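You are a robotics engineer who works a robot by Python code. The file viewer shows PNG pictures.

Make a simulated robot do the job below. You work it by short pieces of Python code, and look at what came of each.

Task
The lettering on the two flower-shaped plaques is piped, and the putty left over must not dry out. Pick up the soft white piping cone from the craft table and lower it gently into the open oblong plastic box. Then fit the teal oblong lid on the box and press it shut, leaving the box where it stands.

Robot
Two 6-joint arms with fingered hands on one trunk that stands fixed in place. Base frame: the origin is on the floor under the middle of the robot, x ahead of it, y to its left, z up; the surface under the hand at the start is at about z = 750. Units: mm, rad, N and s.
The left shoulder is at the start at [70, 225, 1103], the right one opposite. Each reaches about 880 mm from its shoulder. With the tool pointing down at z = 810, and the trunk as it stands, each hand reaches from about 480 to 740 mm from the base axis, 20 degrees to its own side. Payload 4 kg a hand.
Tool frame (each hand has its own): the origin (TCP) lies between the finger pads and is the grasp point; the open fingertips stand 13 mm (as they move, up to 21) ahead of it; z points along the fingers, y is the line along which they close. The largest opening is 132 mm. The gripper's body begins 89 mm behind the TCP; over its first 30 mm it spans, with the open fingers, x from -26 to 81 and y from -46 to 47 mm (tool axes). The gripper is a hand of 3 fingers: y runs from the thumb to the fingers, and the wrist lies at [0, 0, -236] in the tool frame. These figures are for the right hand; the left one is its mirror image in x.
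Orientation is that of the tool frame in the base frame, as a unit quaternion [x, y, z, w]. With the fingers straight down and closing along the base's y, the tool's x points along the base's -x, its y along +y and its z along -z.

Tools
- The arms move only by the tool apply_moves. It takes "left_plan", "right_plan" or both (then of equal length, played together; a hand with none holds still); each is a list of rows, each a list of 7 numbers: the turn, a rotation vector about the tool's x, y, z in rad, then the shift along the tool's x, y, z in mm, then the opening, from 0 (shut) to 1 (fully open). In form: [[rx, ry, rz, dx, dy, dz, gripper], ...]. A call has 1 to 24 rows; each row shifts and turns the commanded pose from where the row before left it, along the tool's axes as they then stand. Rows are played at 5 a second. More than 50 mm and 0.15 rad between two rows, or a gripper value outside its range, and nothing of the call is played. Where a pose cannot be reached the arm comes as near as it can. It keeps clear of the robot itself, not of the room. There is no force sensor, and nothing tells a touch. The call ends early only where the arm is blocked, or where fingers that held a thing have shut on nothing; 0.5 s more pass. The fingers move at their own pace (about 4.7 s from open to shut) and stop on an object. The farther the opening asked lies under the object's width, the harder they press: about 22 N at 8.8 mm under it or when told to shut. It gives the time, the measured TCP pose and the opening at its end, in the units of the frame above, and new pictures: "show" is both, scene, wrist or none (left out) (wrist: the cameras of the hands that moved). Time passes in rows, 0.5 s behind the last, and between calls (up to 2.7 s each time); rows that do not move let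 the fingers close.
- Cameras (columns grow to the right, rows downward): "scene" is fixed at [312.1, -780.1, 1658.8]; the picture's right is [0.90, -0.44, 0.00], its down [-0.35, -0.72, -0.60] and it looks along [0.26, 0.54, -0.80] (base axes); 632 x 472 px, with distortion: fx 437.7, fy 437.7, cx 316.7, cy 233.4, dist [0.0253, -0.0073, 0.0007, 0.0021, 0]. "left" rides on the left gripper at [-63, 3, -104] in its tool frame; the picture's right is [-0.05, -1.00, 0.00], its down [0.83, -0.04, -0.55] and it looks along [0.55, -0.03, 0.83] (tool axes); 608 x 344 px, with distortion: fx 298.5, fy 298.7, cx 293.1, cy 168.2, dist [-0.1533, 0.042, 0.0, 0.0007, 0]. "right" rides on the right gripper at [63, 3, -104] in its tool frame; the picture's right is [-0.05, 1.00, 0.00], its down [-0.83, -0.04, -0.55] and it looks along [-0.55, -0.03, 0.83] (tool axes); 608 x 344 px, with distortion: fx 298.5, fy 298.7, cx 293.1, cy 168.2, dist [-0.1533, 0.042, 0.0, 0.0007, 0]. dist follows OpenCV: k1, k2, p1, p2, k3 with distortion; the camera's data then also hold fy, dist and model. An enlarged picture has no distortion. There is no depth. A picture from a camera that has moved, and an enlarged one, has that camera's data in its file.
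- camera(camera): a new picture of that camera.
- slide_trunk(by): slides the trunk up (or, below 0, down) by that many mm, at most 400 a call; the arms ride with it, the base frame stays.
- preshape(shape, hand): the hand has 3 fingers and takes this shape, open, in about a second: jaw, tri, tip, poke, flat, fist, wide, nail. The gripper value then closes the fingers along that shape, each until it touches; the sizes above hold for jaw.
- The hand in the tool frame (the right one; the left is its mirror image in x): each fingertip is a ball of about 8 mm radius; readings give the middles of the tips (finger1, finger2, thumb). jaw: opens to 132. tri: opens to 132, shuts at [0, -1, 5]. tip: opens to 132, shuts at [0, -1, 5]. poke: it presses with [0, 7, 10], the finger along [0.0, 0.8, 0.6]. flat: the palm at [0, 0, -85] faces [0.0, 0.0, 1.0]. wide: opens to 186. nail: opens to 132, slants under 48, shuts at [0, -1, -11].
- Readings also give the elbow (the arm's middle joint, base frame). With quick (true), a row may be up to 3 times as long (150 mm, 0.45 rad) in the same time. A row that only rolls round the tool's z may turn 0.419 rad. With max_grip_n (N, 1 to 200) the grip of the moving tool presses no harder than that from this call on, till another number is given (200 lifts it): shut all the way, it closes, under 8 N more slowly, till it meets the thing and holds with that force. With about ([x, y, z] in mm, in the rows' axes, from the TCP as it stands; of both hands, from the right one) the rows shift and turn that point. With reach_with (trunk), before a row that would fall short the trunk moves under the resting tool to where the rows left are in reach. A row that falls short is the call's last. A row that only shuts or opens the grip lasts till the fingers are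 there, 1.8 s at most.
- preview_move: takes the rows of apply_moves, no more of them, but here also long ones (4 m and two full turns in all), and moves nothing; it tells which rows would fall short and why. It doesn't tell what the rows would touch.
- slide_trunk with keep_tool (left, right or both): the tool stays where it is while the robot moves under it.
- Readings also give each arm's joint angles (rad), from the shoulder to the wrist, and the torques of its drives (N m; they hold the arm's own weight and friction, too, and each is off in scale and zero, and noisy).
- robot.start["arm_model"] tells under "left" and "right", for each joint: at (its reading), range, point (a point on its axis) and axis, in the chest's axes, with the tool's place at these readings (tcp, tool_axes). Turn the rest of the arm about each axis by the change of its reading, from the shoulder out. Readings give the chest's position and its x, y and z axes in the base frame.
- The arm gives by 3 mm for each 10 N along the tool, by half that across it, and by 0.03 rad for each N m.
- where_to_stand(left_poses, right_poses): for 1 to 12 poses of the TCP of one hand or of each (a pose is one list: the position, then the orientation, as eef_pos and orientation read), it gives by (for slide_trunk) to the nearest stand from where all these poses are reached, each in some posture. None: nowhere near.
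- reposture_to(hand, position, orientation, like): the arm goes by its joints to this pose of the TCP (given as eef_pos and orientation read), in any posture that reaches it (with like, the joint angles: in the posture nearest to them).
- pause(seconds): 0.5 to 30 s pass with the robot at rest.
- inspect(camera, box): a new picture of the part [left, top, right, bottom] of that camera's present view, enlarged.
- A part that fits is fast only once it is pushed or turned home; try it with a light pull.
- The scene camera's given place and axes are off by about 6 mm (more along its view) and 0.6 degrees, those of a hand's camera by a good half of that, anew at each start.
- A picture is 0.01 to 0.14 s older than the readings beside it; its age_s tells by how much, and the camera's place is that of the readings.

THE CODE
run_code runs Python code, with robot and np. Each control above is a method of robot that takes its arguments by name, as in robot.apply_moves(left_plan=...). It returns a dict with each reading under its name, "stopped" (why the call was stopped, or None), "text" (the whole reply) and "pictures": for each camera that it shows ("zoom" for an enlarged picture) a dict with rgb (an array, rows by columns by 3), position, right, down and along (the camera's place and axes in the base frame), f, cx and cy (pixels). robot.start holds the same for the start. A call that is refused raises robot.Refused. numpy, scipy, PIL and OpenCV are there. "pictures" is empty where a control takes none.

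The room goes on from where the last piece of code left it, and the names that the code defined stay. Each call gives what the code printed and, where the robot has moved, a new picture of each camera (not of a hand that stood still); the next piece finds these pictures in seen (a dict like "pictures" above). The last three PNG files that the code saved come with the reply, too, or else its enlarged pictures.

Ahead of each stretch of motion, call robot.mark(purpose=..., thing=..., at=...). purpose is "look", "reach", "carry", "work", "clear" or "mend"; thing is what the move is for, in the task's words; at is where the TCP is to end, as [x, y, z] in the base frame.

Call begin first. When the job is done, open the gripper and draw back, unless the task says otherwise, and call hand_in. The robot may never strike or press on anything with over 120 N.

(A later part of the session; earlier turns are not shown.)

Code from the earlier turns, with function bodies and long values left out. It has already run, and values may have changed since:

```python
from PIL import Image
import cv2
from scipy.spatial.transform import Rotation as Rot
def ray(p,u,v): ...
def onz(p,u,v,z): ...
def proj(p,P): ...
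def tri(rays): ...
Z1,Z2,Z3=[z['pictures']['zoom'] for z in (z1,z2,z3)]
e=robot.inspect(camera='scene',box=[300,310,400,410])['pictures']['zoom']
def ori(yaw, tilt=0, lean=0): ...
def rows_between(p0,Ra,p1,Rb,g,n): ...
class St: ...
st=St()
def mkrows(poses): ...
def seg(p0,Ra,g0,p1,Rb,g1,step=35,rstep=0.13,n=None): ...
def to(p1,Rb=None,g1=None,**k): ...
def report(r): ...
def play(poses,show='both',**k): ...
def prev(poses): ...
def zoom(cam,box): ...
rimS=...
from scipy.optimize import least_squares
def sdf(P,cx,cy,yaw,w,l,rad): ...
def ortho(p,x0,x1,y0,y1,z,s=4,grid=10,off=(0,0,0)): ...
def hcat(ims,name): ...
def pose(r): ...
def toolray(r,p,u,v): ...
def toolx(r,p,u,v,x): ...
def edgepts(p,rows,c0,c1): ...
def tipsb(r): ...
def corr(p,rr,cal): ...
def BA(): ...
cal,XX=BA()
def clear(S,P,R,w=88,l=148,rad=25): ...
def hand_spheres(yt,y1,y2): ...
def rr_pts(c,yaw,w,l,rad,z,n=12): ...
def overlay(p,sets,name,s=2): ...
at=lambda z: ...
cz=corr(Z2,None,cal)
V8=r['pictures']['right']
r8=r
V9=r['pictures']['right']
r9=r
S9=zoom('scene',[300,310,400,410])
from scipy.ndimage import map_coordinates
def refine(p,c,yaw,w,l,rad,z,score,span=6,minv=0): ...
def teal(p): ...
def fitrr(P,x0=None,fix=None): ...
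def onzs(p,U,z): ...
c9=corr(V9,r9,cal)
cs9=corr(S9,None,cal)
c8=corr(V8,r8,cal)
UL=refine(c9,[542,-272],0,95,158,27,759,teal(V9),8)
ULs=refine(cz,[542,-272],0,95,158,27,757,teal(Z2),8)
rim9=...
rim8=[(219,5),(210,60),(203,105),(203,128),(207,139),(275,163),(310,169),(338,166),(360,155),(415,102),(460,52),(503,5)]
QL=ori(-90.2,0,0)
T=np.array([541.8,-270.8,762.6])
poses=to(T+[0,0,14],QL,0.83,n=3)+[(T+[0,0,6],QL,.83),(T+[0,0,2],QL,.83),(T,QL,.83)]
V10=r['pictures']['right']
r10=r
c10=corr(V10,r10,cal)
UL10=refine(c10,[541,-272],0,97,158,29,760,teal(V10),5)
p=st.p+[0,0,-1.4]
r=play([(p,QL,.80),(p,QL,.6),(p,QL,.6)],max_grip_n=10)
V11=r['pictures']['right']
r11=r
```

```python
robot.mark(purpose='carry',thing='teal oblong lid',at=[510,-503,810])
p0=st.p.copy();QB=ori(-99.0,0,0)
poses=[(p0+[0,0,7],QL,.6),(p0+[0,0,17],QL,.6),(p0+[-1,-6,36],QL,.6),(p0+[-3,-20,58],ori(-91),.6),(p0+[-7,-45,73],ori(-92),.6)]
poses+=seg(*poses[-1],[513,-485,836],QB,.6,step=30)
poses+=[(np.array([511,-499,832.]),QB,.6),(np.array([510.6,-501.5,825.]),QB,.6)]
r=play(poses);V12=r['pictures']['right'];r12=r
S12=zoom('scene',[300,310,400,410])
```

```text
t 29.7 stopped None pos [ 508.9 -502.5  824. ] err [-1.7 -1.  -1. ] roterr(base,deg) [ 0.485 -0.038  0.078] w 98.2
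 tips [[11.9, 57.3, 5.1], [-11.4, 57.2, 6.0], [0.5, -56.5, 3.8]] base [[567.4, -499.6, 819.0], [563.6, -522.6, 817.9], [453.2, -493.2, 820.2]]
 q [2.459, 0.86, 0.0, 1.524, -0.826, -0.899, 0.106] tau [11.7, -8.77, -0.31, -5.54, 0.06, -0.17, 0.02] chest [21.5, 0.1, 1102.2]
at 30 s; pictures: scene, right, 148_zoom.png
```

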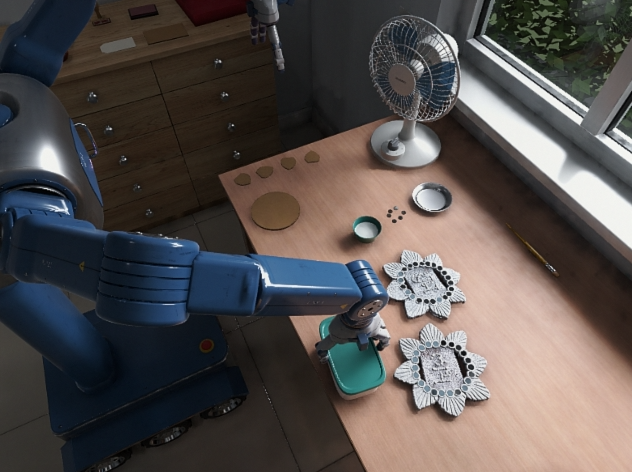

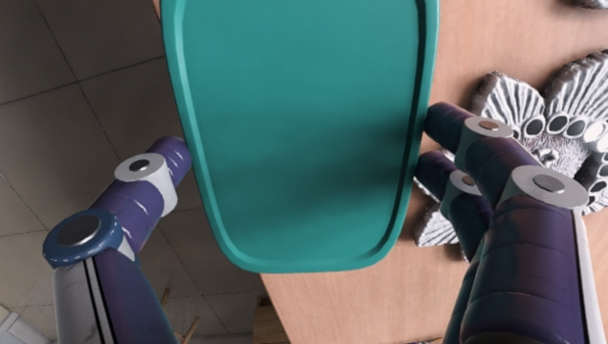

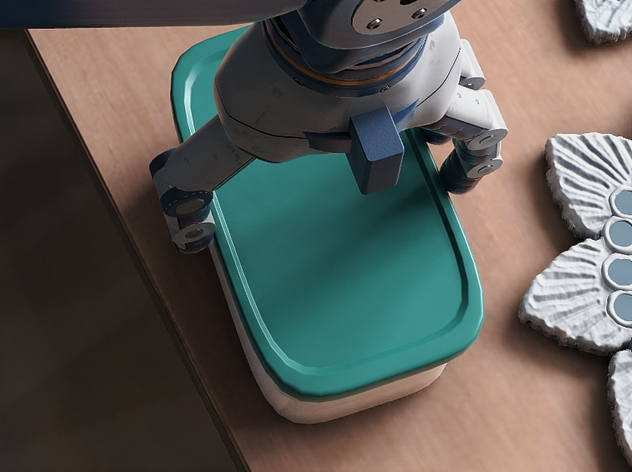

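```python
def fitlid(p,U,zt,zb,x0,free=True):
    A=onzs(p,U,zt);B=onzs(p,U,zb);x0=np.array(x0,float);n=6 if free else 3
    f=lambda x:np.minimum(sdf(A,*x,*x0[n:]),sdf(B,*x,*x0[n:]))
    s=least_squares(f,x0[:n],loss='soft_l1',f_scale=.5);s=least_squares(f,s.x,loss='cauchy',f_scale=.5)
    x=np.r_[s.x,x0[n:]];x[2]=np.degrees(x[2]);return x,np.median(abs(s.fun)).round(2),len(U)
print('table',fitlid(cz,ULs,760,751,[541,-272,0,97,160,29]))
cs12=corr(S12,None,cal)
U=refine(cs12,[510,-503],np.radians(-9),98,162,29,817,teal(S12),5,minv=0.008)
print('hover',fitlid(cs12,U,821.5,812.5,[510,-503,-.16,97,160,29]))
# rim: white-vs-wood outer edge
def white(p): im=p['rgb'].astype(float);return im[...,2]/255
UB=refine(cs9,[510,-503.3],np.radians(-9.25),92,151.3,27.5,803,white(S9),2,minv=0.003)
print('box',fitrr(onzs(cs9,UB,803),[510,-503,-.16,92,152,27]),len(UB))
c12=corr(V12,r12,cal);UW=refine(c12,[508,-503],np.radians(-9),97,160,29,822,teal(V12),5,minv=0.008)
print('wrist',fitrr(onzs(c12,UW,821.5),[508,-503,-.16,97.6,160,29.3],True))
c11=corr(V11,r11,cal);UW11=refine(c11,[540,-272],0,97,160,29,760.5,teal(V11),5,minv=0.008)
print('wrist at table',fitrr(onzs(c11,UW11,760.5),[540,-272,0,97.6,160,29.3],True))
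i1=ortho(cs12,440,580,-595,-410,821.5,s=6);i2=ortho(cs9,440,580,-595,-410,803,s=6)
Image.blend(i1,i2,.4).save('o.png')
```

```text
table (array([ 541.945, -271.748,   -0.285,   96.702,  159.455,   27.137]), np.float64(0.17), 138)
hover (array([ 511.429, -502.221,   -9.123,   96.627,  158.325,   26.261]), np.float64(0.35), 100)
box (array([ 510.694, -503.231,   -9.361,   92.179,  151.091,   26.897]), np.float64(0.21)) 127
wrist (array([ 509.768, -500.675,   -8.709,   97.6  ,  160.   ,   29.3  ]), np.float64(0.32))
wrist at table (array([ 539.615, -270.625,   -0.068,   97.6  ,  160.   ,   29.3  ]), np.float64(0.33))
at 30 s; pictures: o.png
```

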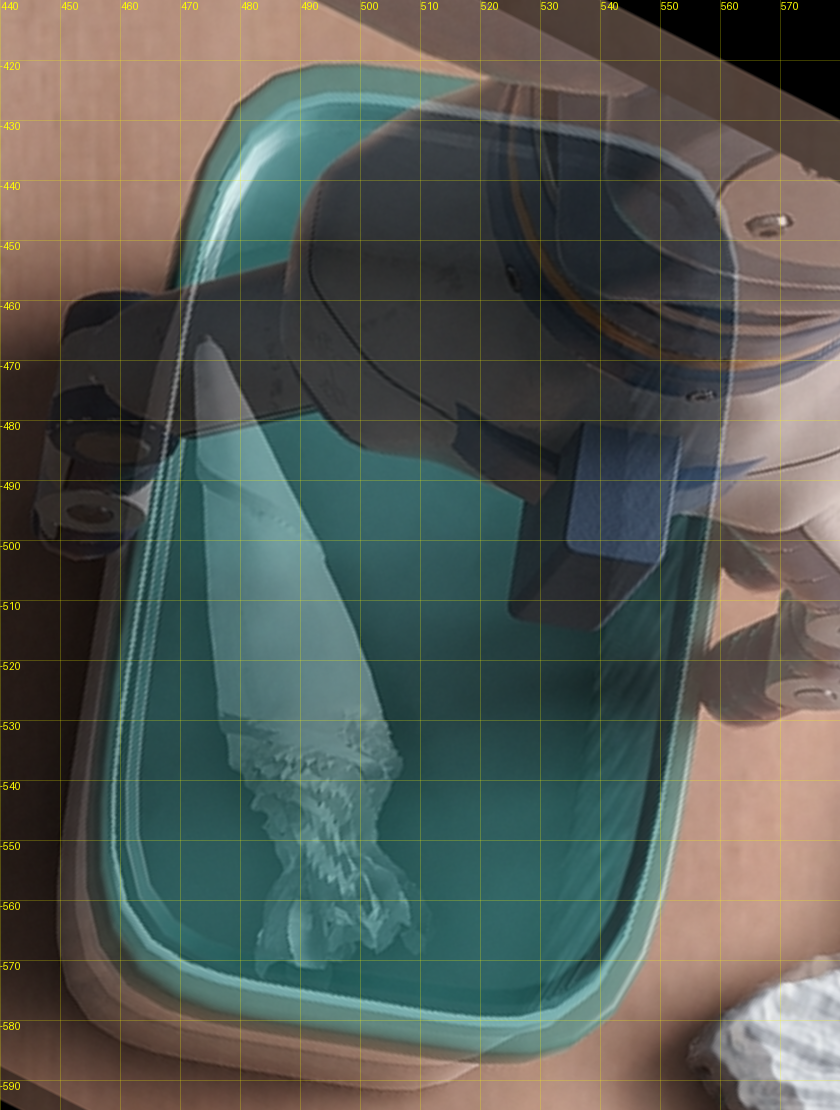

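```python
QB2=Rot.from_rotvec(np.radians([-0.2,-0.15,-0.25]))*QB
b0=st.p+[-0.8,-1.0,0];at=lambda z:np.array([b0[0],b0[1],z])
r=play([(at(z),QB2,.6) for z in (821,817.5,815,813,811.5)]);V13=r['pictures']['right'];r13=r
S13=zoom('scene',[300,310,400,410])
def lidnow(S,zt):
    cs=corr(S,None,cal);U=refine(cs,[510.7,-503.2],np.radians(-9.3),98,162,29,zt-4.5,teal(S),5,minv=0.008)
    return fitlid(cs,U,zt,zt-9,[510,-503,-.16,96.6,158.5,26.5])
print(lidnow(S13,r['right_eef_pos'][2]-2.5))
```

```text
t 31.0 stopped None pos [ 509.5 -503.8  811.3] err [-0.3 -1.3 -0.2] roterr(base,deg) [0.039 0.163 0.079] w 98.2
 tips [[11.9, 57.3, 5.1], [-11.4, 57.2, 6.0], [0.5, -56.5, 3.8]] base [[568.0, -501.2, 806.2], [564.2, -524.2, 805.3], [453.8, -494.3, 807.5]]
 q [2.426, 0.857, 0.0, 1.524, -0.829, -0.867, 0.113] tau [12.02, -8.42, -0.63, -4.76, -0.07, -0.23, 0.09] chest [21.5, 0.1, 1102.2]
(array([ 510.384, -503.313,   -9.845,   97.154,  158.235,   25.991]), np.float64(0.33), 105)
at 31 s; pictures: scene, right, 151_zoom.png
```

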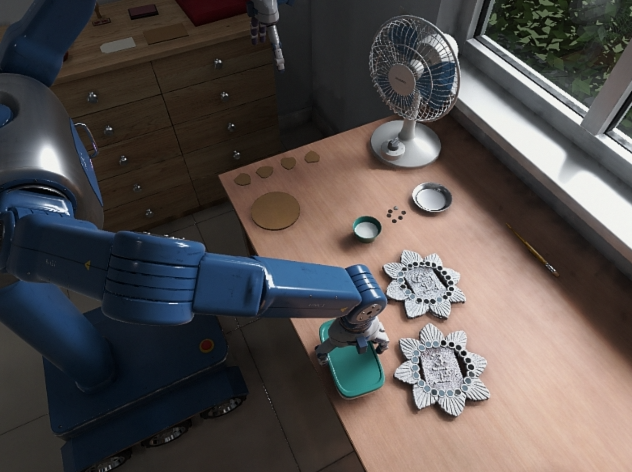

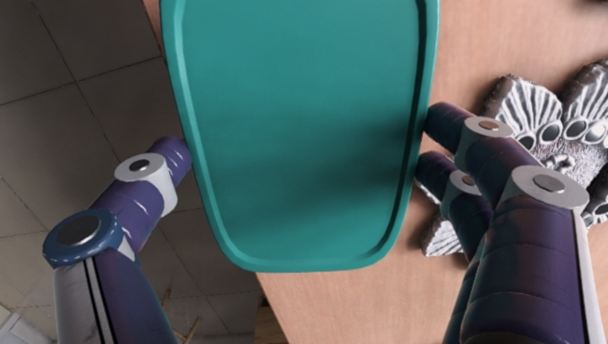

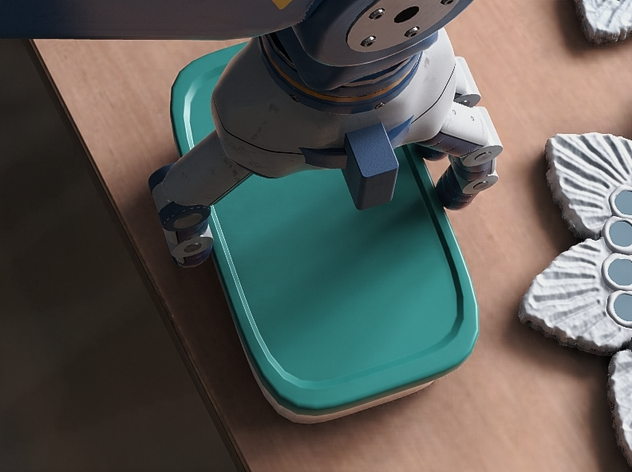

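```python
robot.mark(purpose='work',thing='teal oblong lid',at=[510,-503,806])
r=play([(at(z),QB2,.6) for z in (809.5,807.5,805.5,803.5)]);V14=r['pictures']['right'];r14=r
S14=zoom('scene',[300,310,400,410])
print(lidnow(S14,806))
```

```text
t 32.1 stopped None pos [ 508.8 -503.3  808.3] err [-1.  -0.8  4.8] roterr(base,deg) [-0.062 -0.073  0.08 ] w 97.7
 tips [[11.9, 57.3, 5.1], [-12.3, 57.6, 5.1], [0.5, -56.5, 3.8]] base [[567.3, -500.7, 803.4], [563.7, -524.6, 803.5], [453.1, -493.8, 804.2]]
 q [2.412, 0.855, 0.0, 1.518, -0.826, -0.853, 0.112] tau [7.62, -5.08, -0.59, -2.18, -0.1, -0.44, 0.06] chest [18.9, 1.3, 1102.4]
(array([ 511.251, -502.426,   -9.555,   97.056,  158.79 ,   25.834]), np.float64(0.4), 103)
at 32 s; pictures: scene, 154_zoom.png
```

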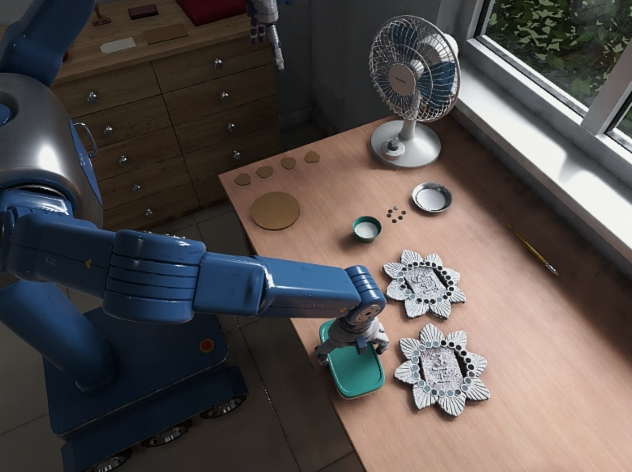

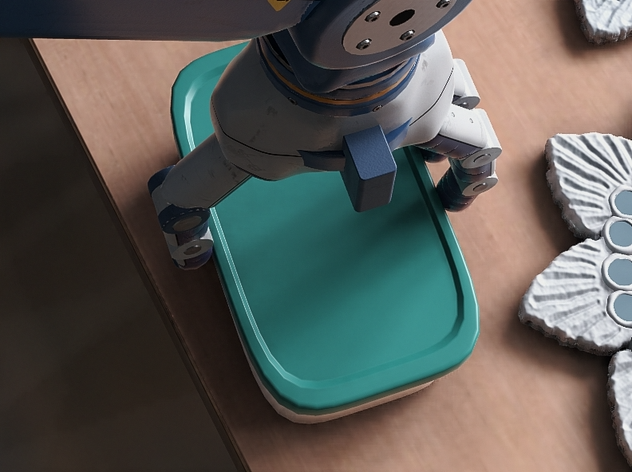

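```python
def shift(A,B,box):
    x0,y0,x1,y1=box;g=lambda p:cv2.GaussianBlur(teal(p).astype(np.float32)+cv2.cvtColor(p['rgb'].astype(np.uint8),cv2.COLOR_RGB2GRAY).astype(np.float32)/255,(0,0),1)[y0:y1,x0:x1].copy()
    M=np.eye(2,3,dtype=np.float32)
    try: cc,M=cv2.findTransformECC(g(A),g(B),M,cv2.MOTION_TRANSLATION,(3,200,1e-6),None,1)
    except Exception as ex: return None
    return M[:,2].round(2),round(cc,3)
boxes=[(250,330,340,408),(425,290,490,372),(160,50,225,120)]
print([shift(S13,S14,bx) for bx in boxes],[shift(S12,S13,bx) for bx in boxes])
robot.mark(purpose='work',thing='teal oblong lid',at=[510,-503,815])
poses=[(at(809),QB2,.78),(at(810),QB2,.81),(at(815),QB2,.81),(at(826),QB2,.81),(at(827),QB2,.39),(at(827),QB2,.39)]
r=play(poses,max_grip_n=200);V15=r['pictures']['right'];r15=r
S15=zoom('scene',[300,310,400,410])
print([shift(S13,S15,bx) for bx in boxes])
```

```text
[(array([ 0.25, -0.3 ], dtype=float32), 0.991), (array([ 0.43, -0.15], dtype=float32), 0.978), (array([-0.16,  0.71], dtype=float32), 0.991)] [(array([-2.93, 13.92], dtype=float32), 0.976), (array([-4.97, 14.45], dtype=float32), 0.954), (array([-1.24, 15.39], dtype=float32), 0.983)]
t 35.6 stopped None pos [ 507.9 -503.8  825.6] err [-1.9 -1.3 -1.4] roterr(base,deg) [0.039 0.163 0.079] w 50.8
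 tips [[12.1, 33.4, 5.1], [-12.3, 33.4, 5.1], [-0.5, -35.1, 4.0]] base [[542.8, -497.2, 820.5], [538.9, -521.3, 820.5], [473.2, -498.7, 821.6]]
 q [2.468, 0.864, 0.0, 1.531, -0.841, -0.906, 0.122] tau [12.19, -8.36, -0.77, -5.08, -0.02, -0.24, 0.08] chest [20.7, 0.7, 1101.4]
[(array([-0.44, -0.52], dtype=float32), 0.996), (array([-0.29, -0.22], dtype=float32), 0.969), (array([  0.57, -15.94], dtype=float32), 0.912)]
at 36 s; pictures: scene, right, 157_zoom.png
```

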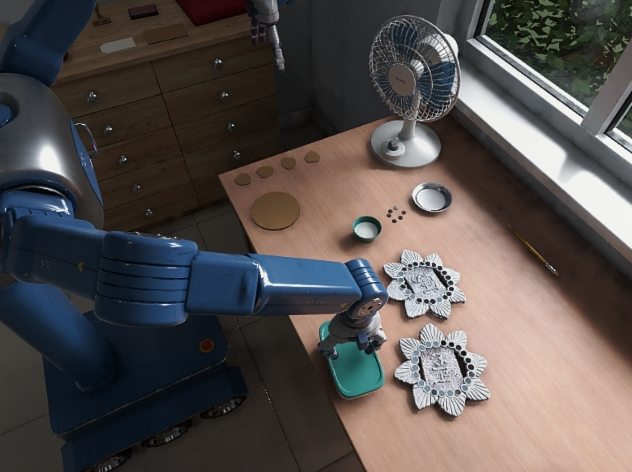

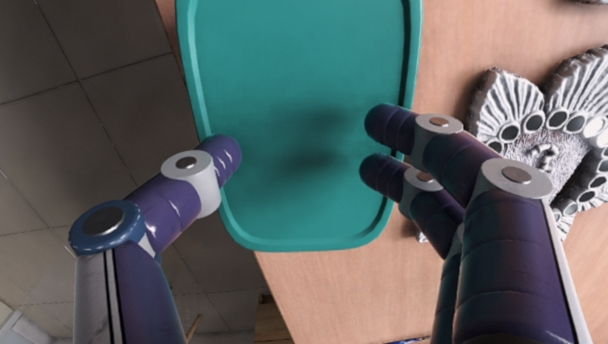

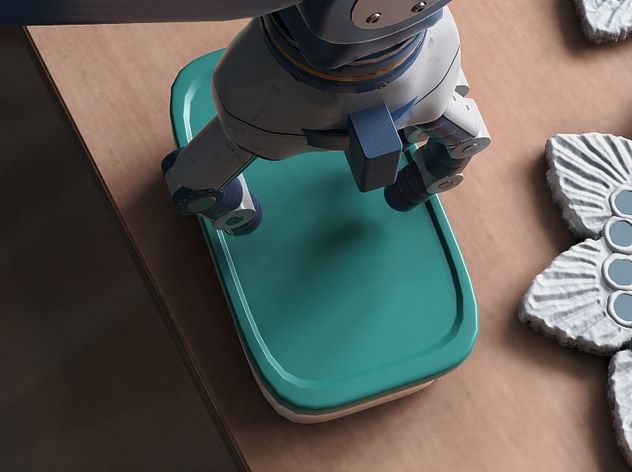

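```python
b0=b0+[1.0,0.6,0]
boxes=[(250,330,340,408),(425,290,490,372),(160,52,203,115)]
r=play([(at(z),QB2,.39) for z in (822,818,814,811,808,805,805)]);V16=r['pictures']['right'];r16=r
S16=zoom('scene',[300,310,400,410])
print([shift(S15,S16,bx) for bx in boxes])
```

```text
t 37.4 stopped None pos [ 511.  -502.1  820.5] err [ 0.2 -0.2 15.5] roterr(base,deg) [-0.236 -0.221  0.005] w 52.0
 tips [[12.1, 33.4, 5.1], [-12.3, 33.4, 5.1], [-0.5, -35.1, 4.0]] base [[545.9, -495.6, 815.6], [542.0, -519.6, 815.7], [476.3, -497.0, 816.2]]
 q [2.426, 0.846, 0.0, 1.508, -0.812, -0.876, 0.103] tau [-0.75, -1.39, -0.33, 1.08, 0.11, 0.2, 0.05] chest [17.3, 3.0, 1103.5]
[(array([0.24, 0.46], dtype=float32), 0.992), (array([0.38, 0.56], dtype=float32), 0.985), (array([0.33, 0.71], dtype=float32), 0.959)]
at 37 s; pictures: scene, right, left, 160_zoom.png
```

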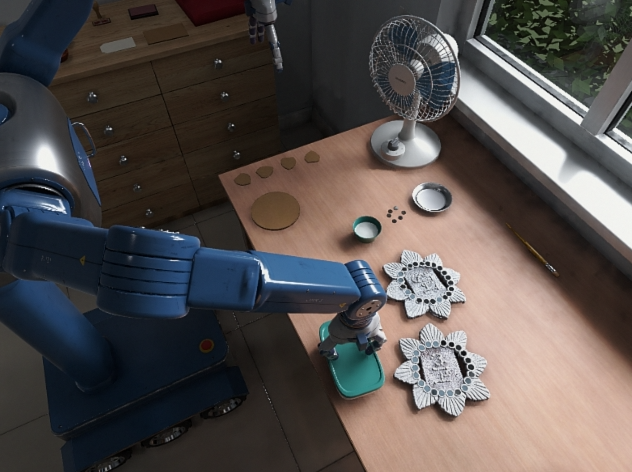

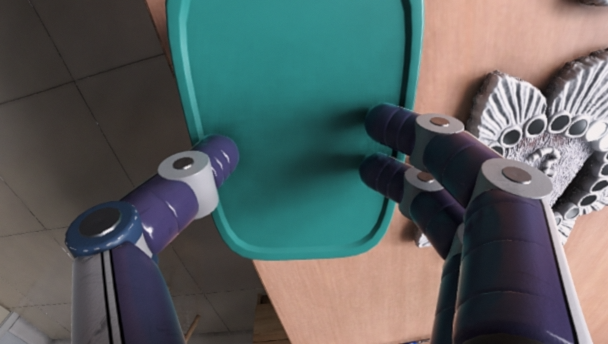

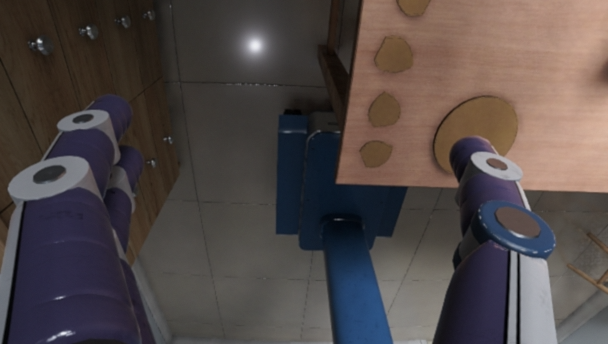

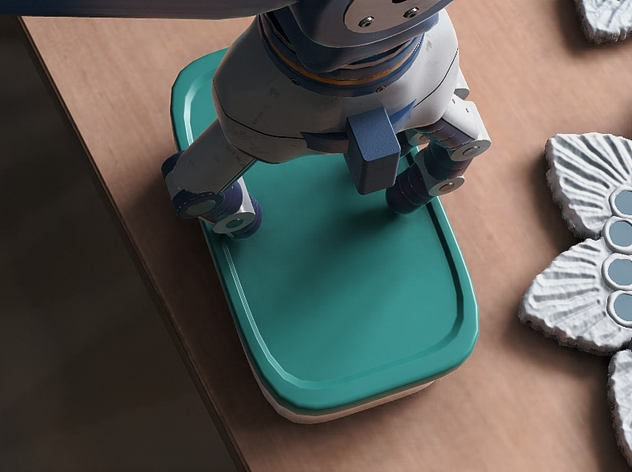

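```python
r=play([(at(z),QB2,.39) for z in (802,799,796,796)]);V17=r['pictures']['right'];r17=r
S17=zoom('scene',[300,310,400,410])
print([shift(S15,S17,bx) for bx in boxes])
```

```text
t 38.4 stopped None pos [ 509.8 -502.1  821. ] err [-1.  -0.2 25. ] roterr(base,deg) [-0.323 -0.296  0.005] w 52.1
 tips [[12.4, 34.5, 4.3], [-12.9, 33.9, 5.0], [-0.5, -35.1, 4.0]] base [[545.9, -495.4, 816.9], [541.2, -520.3, 816.4], [475.1, -497.0, 816.7]]
 q [2.417, 0.843, 0.0, 1.501, -0.805, -0.873, 0.096] tau [-7.0, 2.54, -0.86, 4.61, 0.41, 0.6, 0.04] chest [16.8, 4.4, 1102.0]
[(array([0.66, 0.03], dtype=float32), 1.0), (array([ 0.55, -0.03], dtype=float32), 0.999), (array([0.62, 0.07], dtype=float32), 0.999)]
at 38 s; pictures: scene, 163_zoom.png
```

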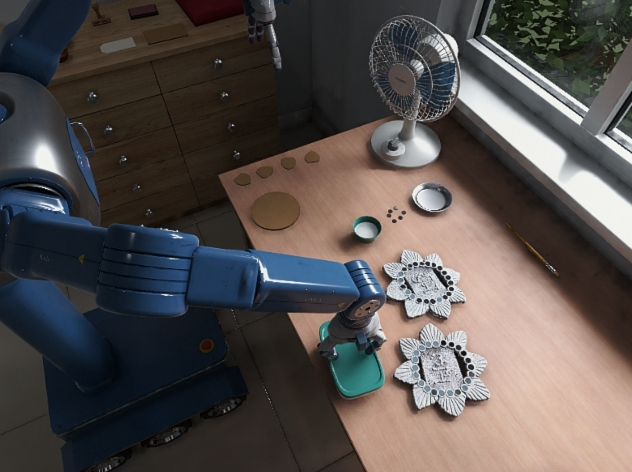

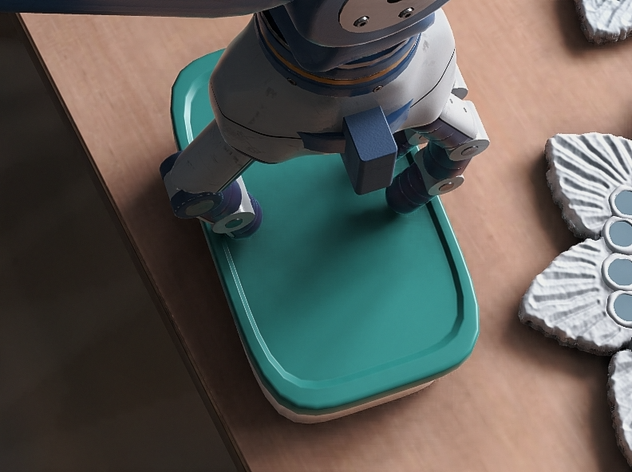

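```python
AM=robot.start['arm_model']['right']
def fk(r):
    q=np.array(r['right_joint angles'])-AM['at'];pts=np.array(AM['point'],float);ax=np.array(AM['axis'],float);tcp=np.array(AM['tcp'],float)
    for i in range(7):
        if not ax[i].any(): continue
        R=Rot.from_rotvec(ax[i]/np.linalg.norm(ax[i])*q[i]);tcp=pts[i]+R.apply(tcp-pts[i])
        for j in range(i+1,7): pts[j]=pts[i]+R.apply(pts[j]-pts[i]);ax[j]=R.apply(ax[j])
    A=np.array(r['chest axes']).T;c=np.array(r['chest position'])
    return pts@A.T+c,ax@A.T,A@tcp+c
def force(r,rf):
    pts,ax,t=fk(r);J=np.cross(ax,(np.array(r['right_eef_pos'])-[0,0,13]-pts)/1000)
    return np.linalg.lstsq(J,np.array(r['right_joint torques'])-rf['right_joint torques'],rcond=None)[0]
for rr in (r13,r14,r16,r17): print(force(rr,r12),rr['chest axes'][2],fk(rr)[2])
for V,rr,c0,y0,zs in ((V9,r9,[541,-272],0,761),(V11,r11,[540,-272],0,761),(V15,r15,[509,-503],-9.4,809),(V17,r17,[509,-503],-9.4,809)):
    cc=corr(V,rr,cal);U=refine(cc,c0,np.radians(y0),97,159,28,zs,teal(V),5,minv=0.008);x,_=fitrr(onzs(cc,U,zs),[*c0,np.radians(y0),97,159,28])
    print('lid top z',cc['position'][2]-(cc['position'][2]-zs)*97/x[3],x)
cc=c8;x,_=fitrr(onzs(cc,rim8,803),[508,-503,-.15,92.2,152.5,27]);print('rim z',cc['position'][2]-(cc['position'][2]-803)*92.1/x[3])
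Z=zoom('scene',[322,352,402,412]);Image.fromarray(Z['rgb']).resize((1264,944),Image.BICUBIC).save('z.png')
```

```text
[-1.012  1.125  0.778] [0.0191, -0.0001, 0.9998] [ 493.546 -502.98   821.098]
[-1.978  1.179 -9.718] [0.0181, 0.0011, 0.9998] [ 492.491 -503.749  818.07 ]
[  2.613   1.253 -31.442] [0.0153, 0.0033, 0.9999] [ 494.597 -502.759  831.245]
[  4.359   2.349 -47.849] [0.0133, 0.0049, 0.9999] [ 495.276 -502.832  829.68 ]
lid top z 761.6128677303701 [ 540.722 -273.047   -0.237   97.359  153.233   29.09 ]
lid top z 761.5866923574567 [ 539.603 -272.917   -0.018   97.534  153.894   28.972]
lid top z 808.7446940109356 [ 508.533 -506.835   -9.002   96.797  151.756   27.245]
lid top z 808.0236324960603 [ 509.259 -505.434   -9.113   96.181  151.97    27.177]
rim z 803.2605079076849
at 38 s; pictures: z.png
```

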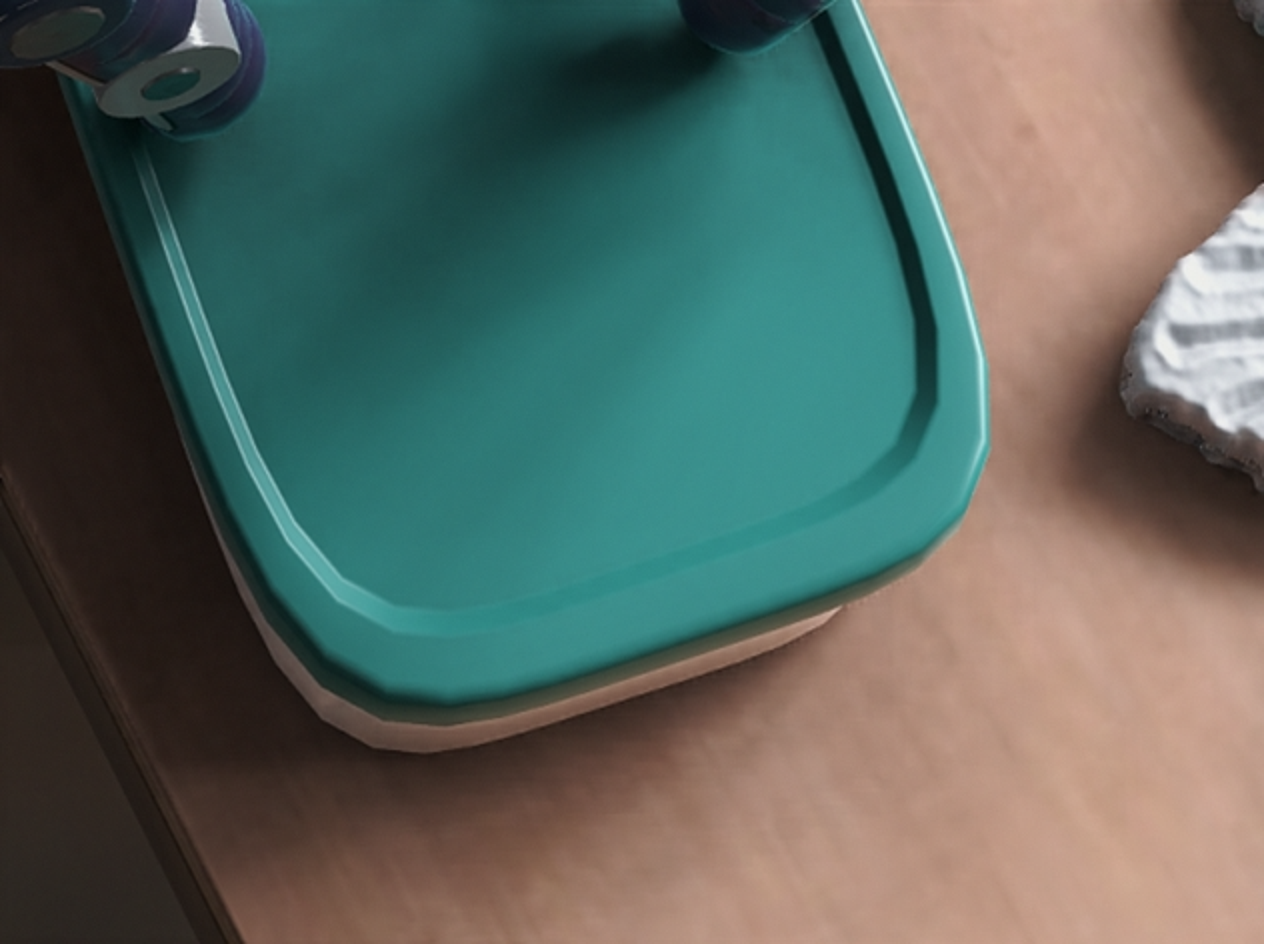

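```python
robot.mark(purpose='work',thing='teal oblong lid',at=[510,-503,815])
poses=[(at(z),QB2,.39) for z in (804,813,821,827)]
b0=b0-[0.7,0.4,0]
poses+=[(at(828),QB2,.62),(at(828),QB2,.83),(at(828),QB2,.83),(at(820),QB2,.83),(at(813),QB2,.83),(at(809.5),QB2,.83)]
r=play(poses);r18=r
S18=zoom('scene',[300,310,400,410])
print([shift(S15,S18,bx) for bx in boxes])
```

```text
t 41.6 stopped None pos [ 510.2 -503.2  809.9] err [ 0.1 -0.9  0.4] roterr(base,deg) [0.039 0.163 0.005] w 109.0
 tips [[12.1, 63.1, 5.3], [-11.5, 61.9, 5.2], [0.3, -63.5, 4.6]] base [[574.4, -501.4, 804.6], [569.4, -524.5, 804.7], [447.6, -492.7, 805.3]]
 q [2.417, 0.852, 0.0, 1.52, -0.822, -0.862, 0.112] tau [12.99, -7.19, -0.59, -4.98, -0.08, -0.18, 0.13] chest [21.9, -0.4, 1102.5]
[(array([ 4.03, -0.98], dtype=float32), 0.999), (array([ 4.  , -0.55], dtype=float32), 0.996), (array([ 4.71, -1.22], dtype=float32), 0.993)]
at 42 s; pictures: scene, right, left, 167_zoom.png
```

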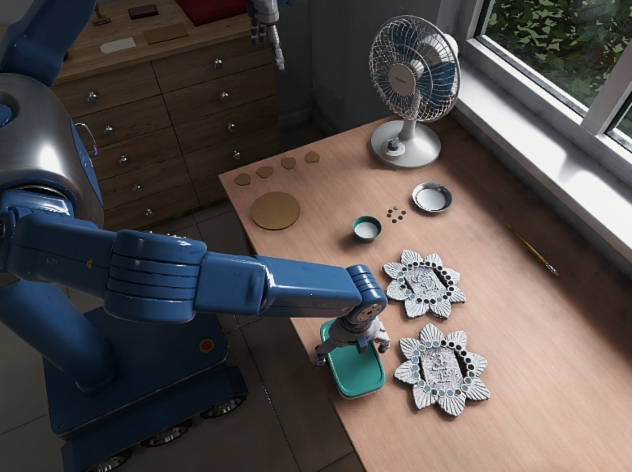

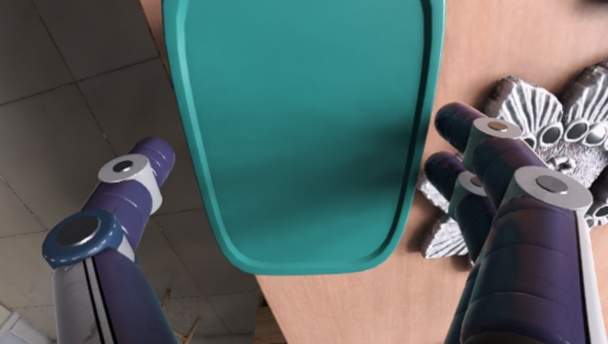

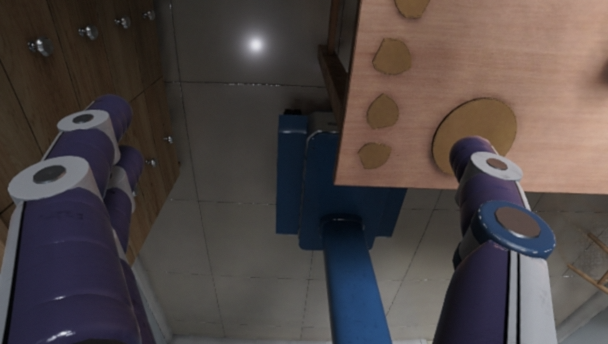

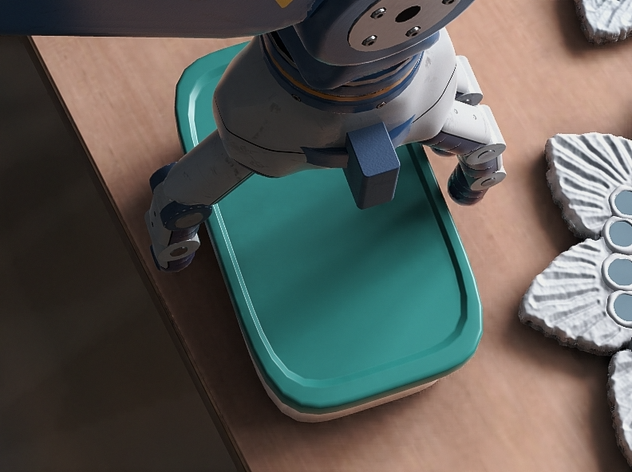

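```python
ZA=zoom('scene',[322,352,402,412])
r=play([(at(810),QB2,.80),(at(810),QB2,.6),(at(810),QB2,.6),(at(812.5),QB2,.6),(at(815),QB2,.6),(at(817.5),QB2,.6)],max_grip_n=10);r19=r
ZB=zoom('scene',[322,352,402,412])
hcat([Image.fromarray(q['rgb']).crop((80,200,520,420)).resize((880,440),Image.BICUBIC) for q in (ZA,ZB)],'z.png')
for col in (215,260,320):
  for q in (ZA,ZB): print(col,q['rgb'][335:390:1,col-2:col+3,0].mean(1).astype(int).tolist())
```

```text
t 43.6 stopped None pos [ 508.9 -503.2  817.6] err [-1.2 -0.9  0.1] roterr(base,deg) [0.039 0.163 0.005] w 94.4
 tips [[11.8, 54.5, 4.7], [-12.7, 55.1, 5.2], [-0.1, -57.3, 3.8]] base [[564.6, -500.3, 812.9], [561.2, -524.6, 812.4], [452.3, -494.1, 813.8]]
 q [2.44, 0.857, 0.0, 1.524, -0.829, -0.883, 0.115] tau [12.41, -8.93, -0.59, -5.21, 0.11, -0.35, 0.0] chest [21.9, -0.5, 1102.5]
215 [48, 49, 50, 51, 49, 46, 45, 42, 36, 33, 31, 24, 21, 20, 20, 24, 30, 37, 43, 47, 52, 57, 62, 66, 77, 113, 129, 121, 113, 110, 105, 101, 99, 97, 94, 91, 89, 89, 88, 74, 41, 38, 42, 42, 42, 44, 46, 48, 49, 51, 53, 55, 56, 57, 59]
215 [49, 50, 48, 45, 43, 39, 35, 34, 28, 26, 24, 20, 25, 36, 44, 51, 56, 61, 65, 68, 70, 95, 132, 130, 123, 122, 121, 118, 117, 116, 114, 73, 35, 39, 40, 41, 43, 44, 45, 45, 45, 48, 49, 50, 51, 53, 53, 56, 57, 59, 60, 62, 63, 64, 66]
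260 [55, 53, 51, 48, 46, 43, 41, 38, 33, 30, 28, 28, 39, 48, 53, 58, 63, 69, 75, 79, 99, 133, 135, 129, 123, 119, 116, 110, 107, 109, 107, 75, 44, 44, 47, 49, 50, 51, 51, 53, 56, 59, 60, 61, 62, 63, 63, 65, 67, 68, 68, 69, 71, 74, 73]
260 [35, 32, 28, 29, 38, 51, 57, 61, 68, 75, 82, 89, 112, 140, 145, 140, 137, 132, 132, 132, 107, 55, 39, 43, 42, 43, 44, 45, 47, 49, 50, 51, 52, 55, 57, 58, 61, 62, 63, 65, 67, 69, 71, 72, 73, 74, 75, 77, 78, 79, 80, 82, 83, 84, 85]
320 [82, 90, 115, 142, 145, 140, 136, 130, 125, 123, 121, 120, 87, 56, 48, 52, 55, 55, 56, 58, 60, 63, 64, 65, 66, 68, 70, 70, 72, 74, 75, 77, 79, 81, 83, 86, 91, 93, 95, 96, 97, 98, 98, 100, 103, 105, 108, 110, 110, 111, 112, 114, 116, 116, 117]
320 [147, 127, 74, 44, 45, 46, 48, 49, 50, 54, 57, 59, 62, 64, 68, 70, 72, 73, 75, 76, 77, 79, 80, 82, 83, 85, 87, 88, 89, 91, 94, 95, 97, 100, 101, 103, 105, 109, 112, 115, 119, 120, 121, 122, 123, 124, 127, 127, 128, 129, 132, 133, 135, 136, 137]
at 44 s; pictures: scene, right, z.png
```

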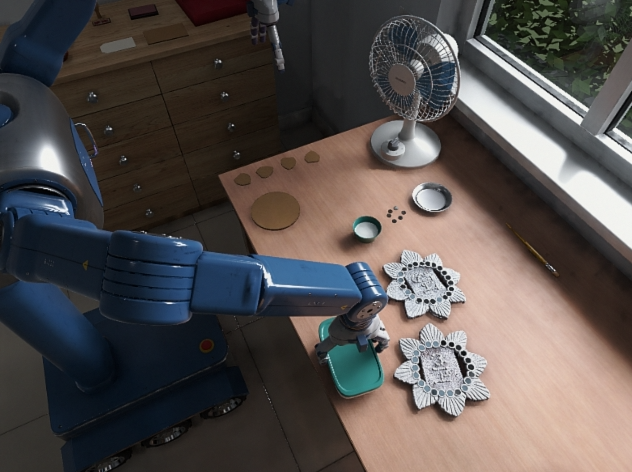

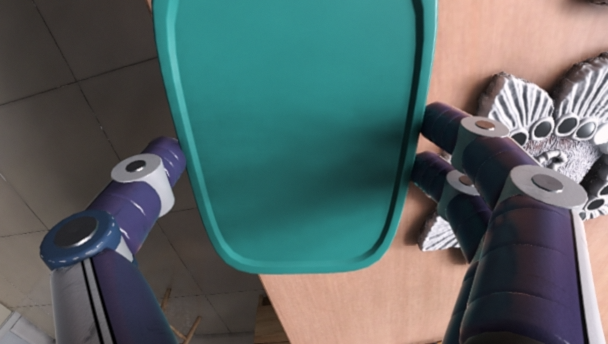

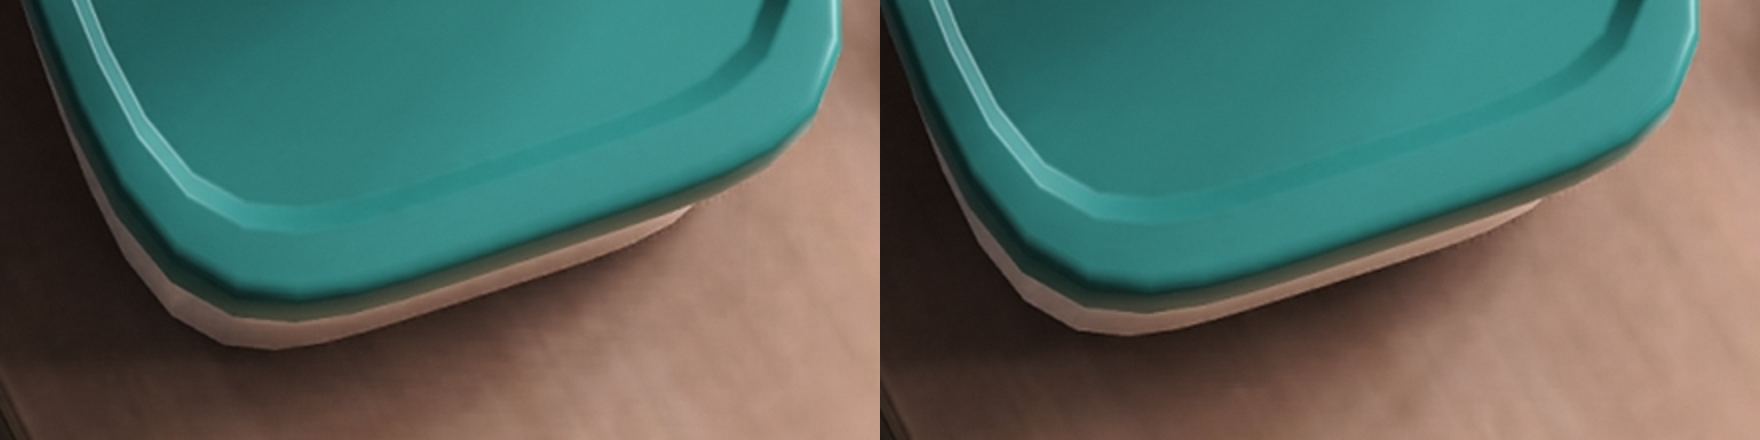

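```python
SN=zoom('scene',[300,310,400,410]);now=lidnow(SN,816.5)[0];print(now)
dxy=np.clip(np.array([506.4,-501.4])-now[:2],-4,4);dy=float(np.clip(-4.3-now[2],0,6))
QE=Rot.from_euler('z',dy,degrees=True)*QB2;b0=b0+[*dxy,0]
robot.mark(purpose='work',thing='oblong plastic box',at=at(809.5).round().tolist())
poses=to(at(813.5),QE,.6,n=3)+[(at(811),QE,.6),(at(809),QE,.6)]
r=play(poses,show='none')
robot.mark(purpose='clear',thing='teal oblong lid',at=[540,-390,930])
poses=[(at(809),QE,.78),(at(809),QE,.88),(at(818),QE,.9),(at(840),QE,.94),(at(868)+[3,10,0],QE,1.)]
poses+=seg(*poses[-1],[540,-390,930],QE,1.,step=32)
r=play(poses)
SF=zoom('scene',[300,310,400,410]);SF2=zoom('scene',[210,130,570,460])
cs=corr(SF,None,cal);U=refine(cs,[506.4,-501.4],np.radians(-4.3),98,162,29,804,teal(SF),7,minv=0.008)
print(fitlid(cs,U,808.8,799.8,[506,-501,-.07,96.6,158.5,26.5]))
```

```text
[ 508.802 -502.899  -10.337   97.013  158.894   26.365]
t 44.9 stopped None pos [ 507.4 -501.7  809.8] err [-0.298 -0.899  0.8  ] roterr(base,deg) [ 0.337 -0.159 -0.152] w 94.7
 tips [[11.8, 54.5, 4.7], [-12.7, 55.1, 5.2], [-0.1, -57.3, 3.8]] base [[562.5, -493.1, 805.4], [561.7, -517.6, 804.9], [450.2, -498.4, 805.7]]
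 q [2.433, 0.869, 0.0, 1.539, -0.845, -0.859, 0.026] tau [11.34, -8.53, -0.57, -4.9, 0.06, -0.27, -0.02] chest [22.0, -0.4, 1102.6]
t 48.9 stopped None pos [ 538.3 -391.9  929.2] err [-1.7 -1.9 -0.8] roterr(base,deg) [-0.071 -0.229 -0.074] w 130.3
 tips [[11.7, 74.9, 5.0], [-11.7, 73.9, 6.0], [-0.3, -74.9, 4.3]] base [[613.8, -384.6, 924.7], [611.4, -407.9, 923.8], [463.5, -387.9, 924.4]]
 q [2.618, 0.524, 0.0, 1.642, -0.552, -0.962, 0.103] tau [12.99, -5.13, -0.82, -6.41, 0.03, -0.23, 0.03] chest [21.8, -0.8, 1102.5]
(array([ 506.353, -501.6  ,   -3.563,   97.207,  158.68 ,   28.172]), np.float64(0.22), 138)
at 49 s; pictures: scene, right, 173_zoom.png, 176_zoom.png, 177_zoom.png
```

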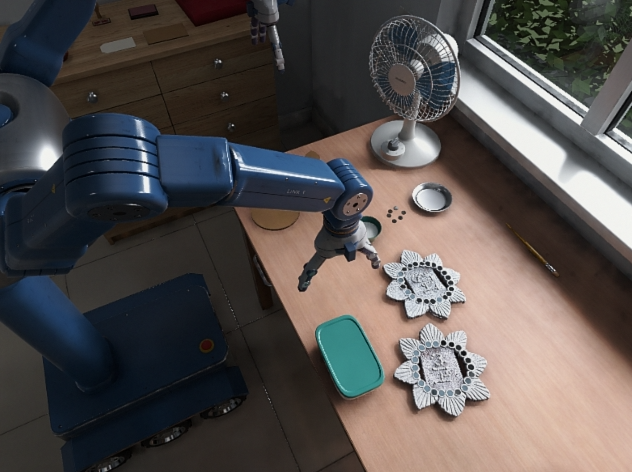

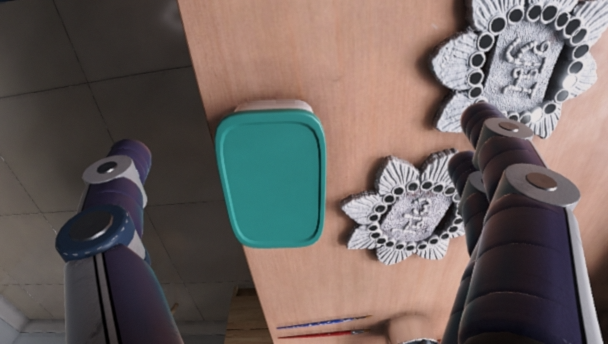

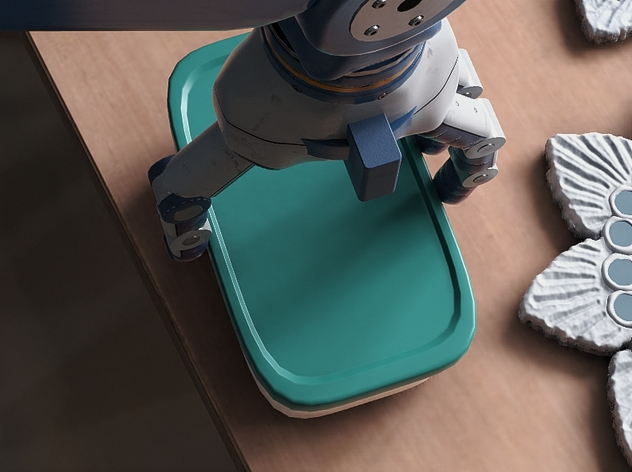

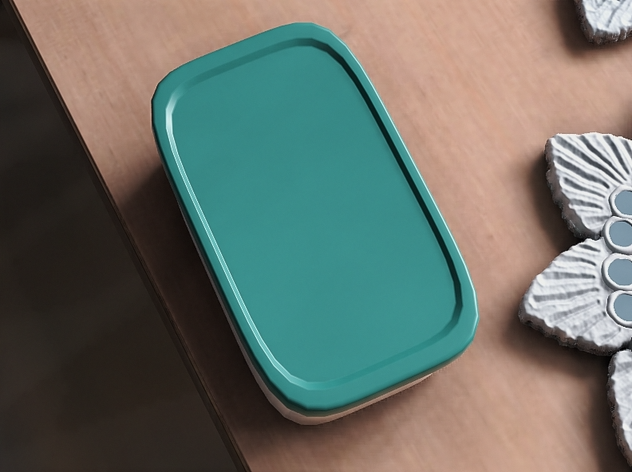

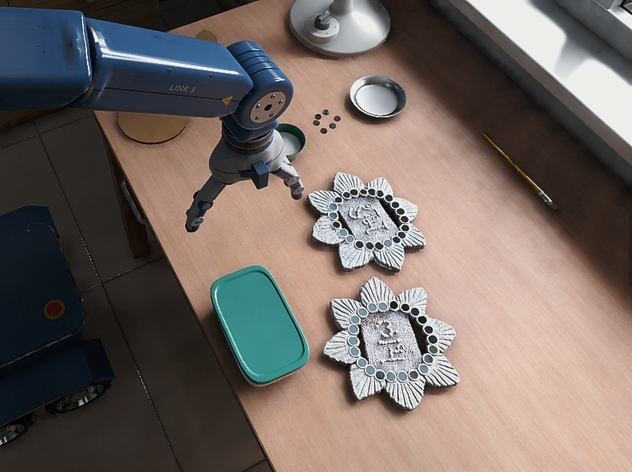

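Request:
hand_in()

```text
Handed in.
```

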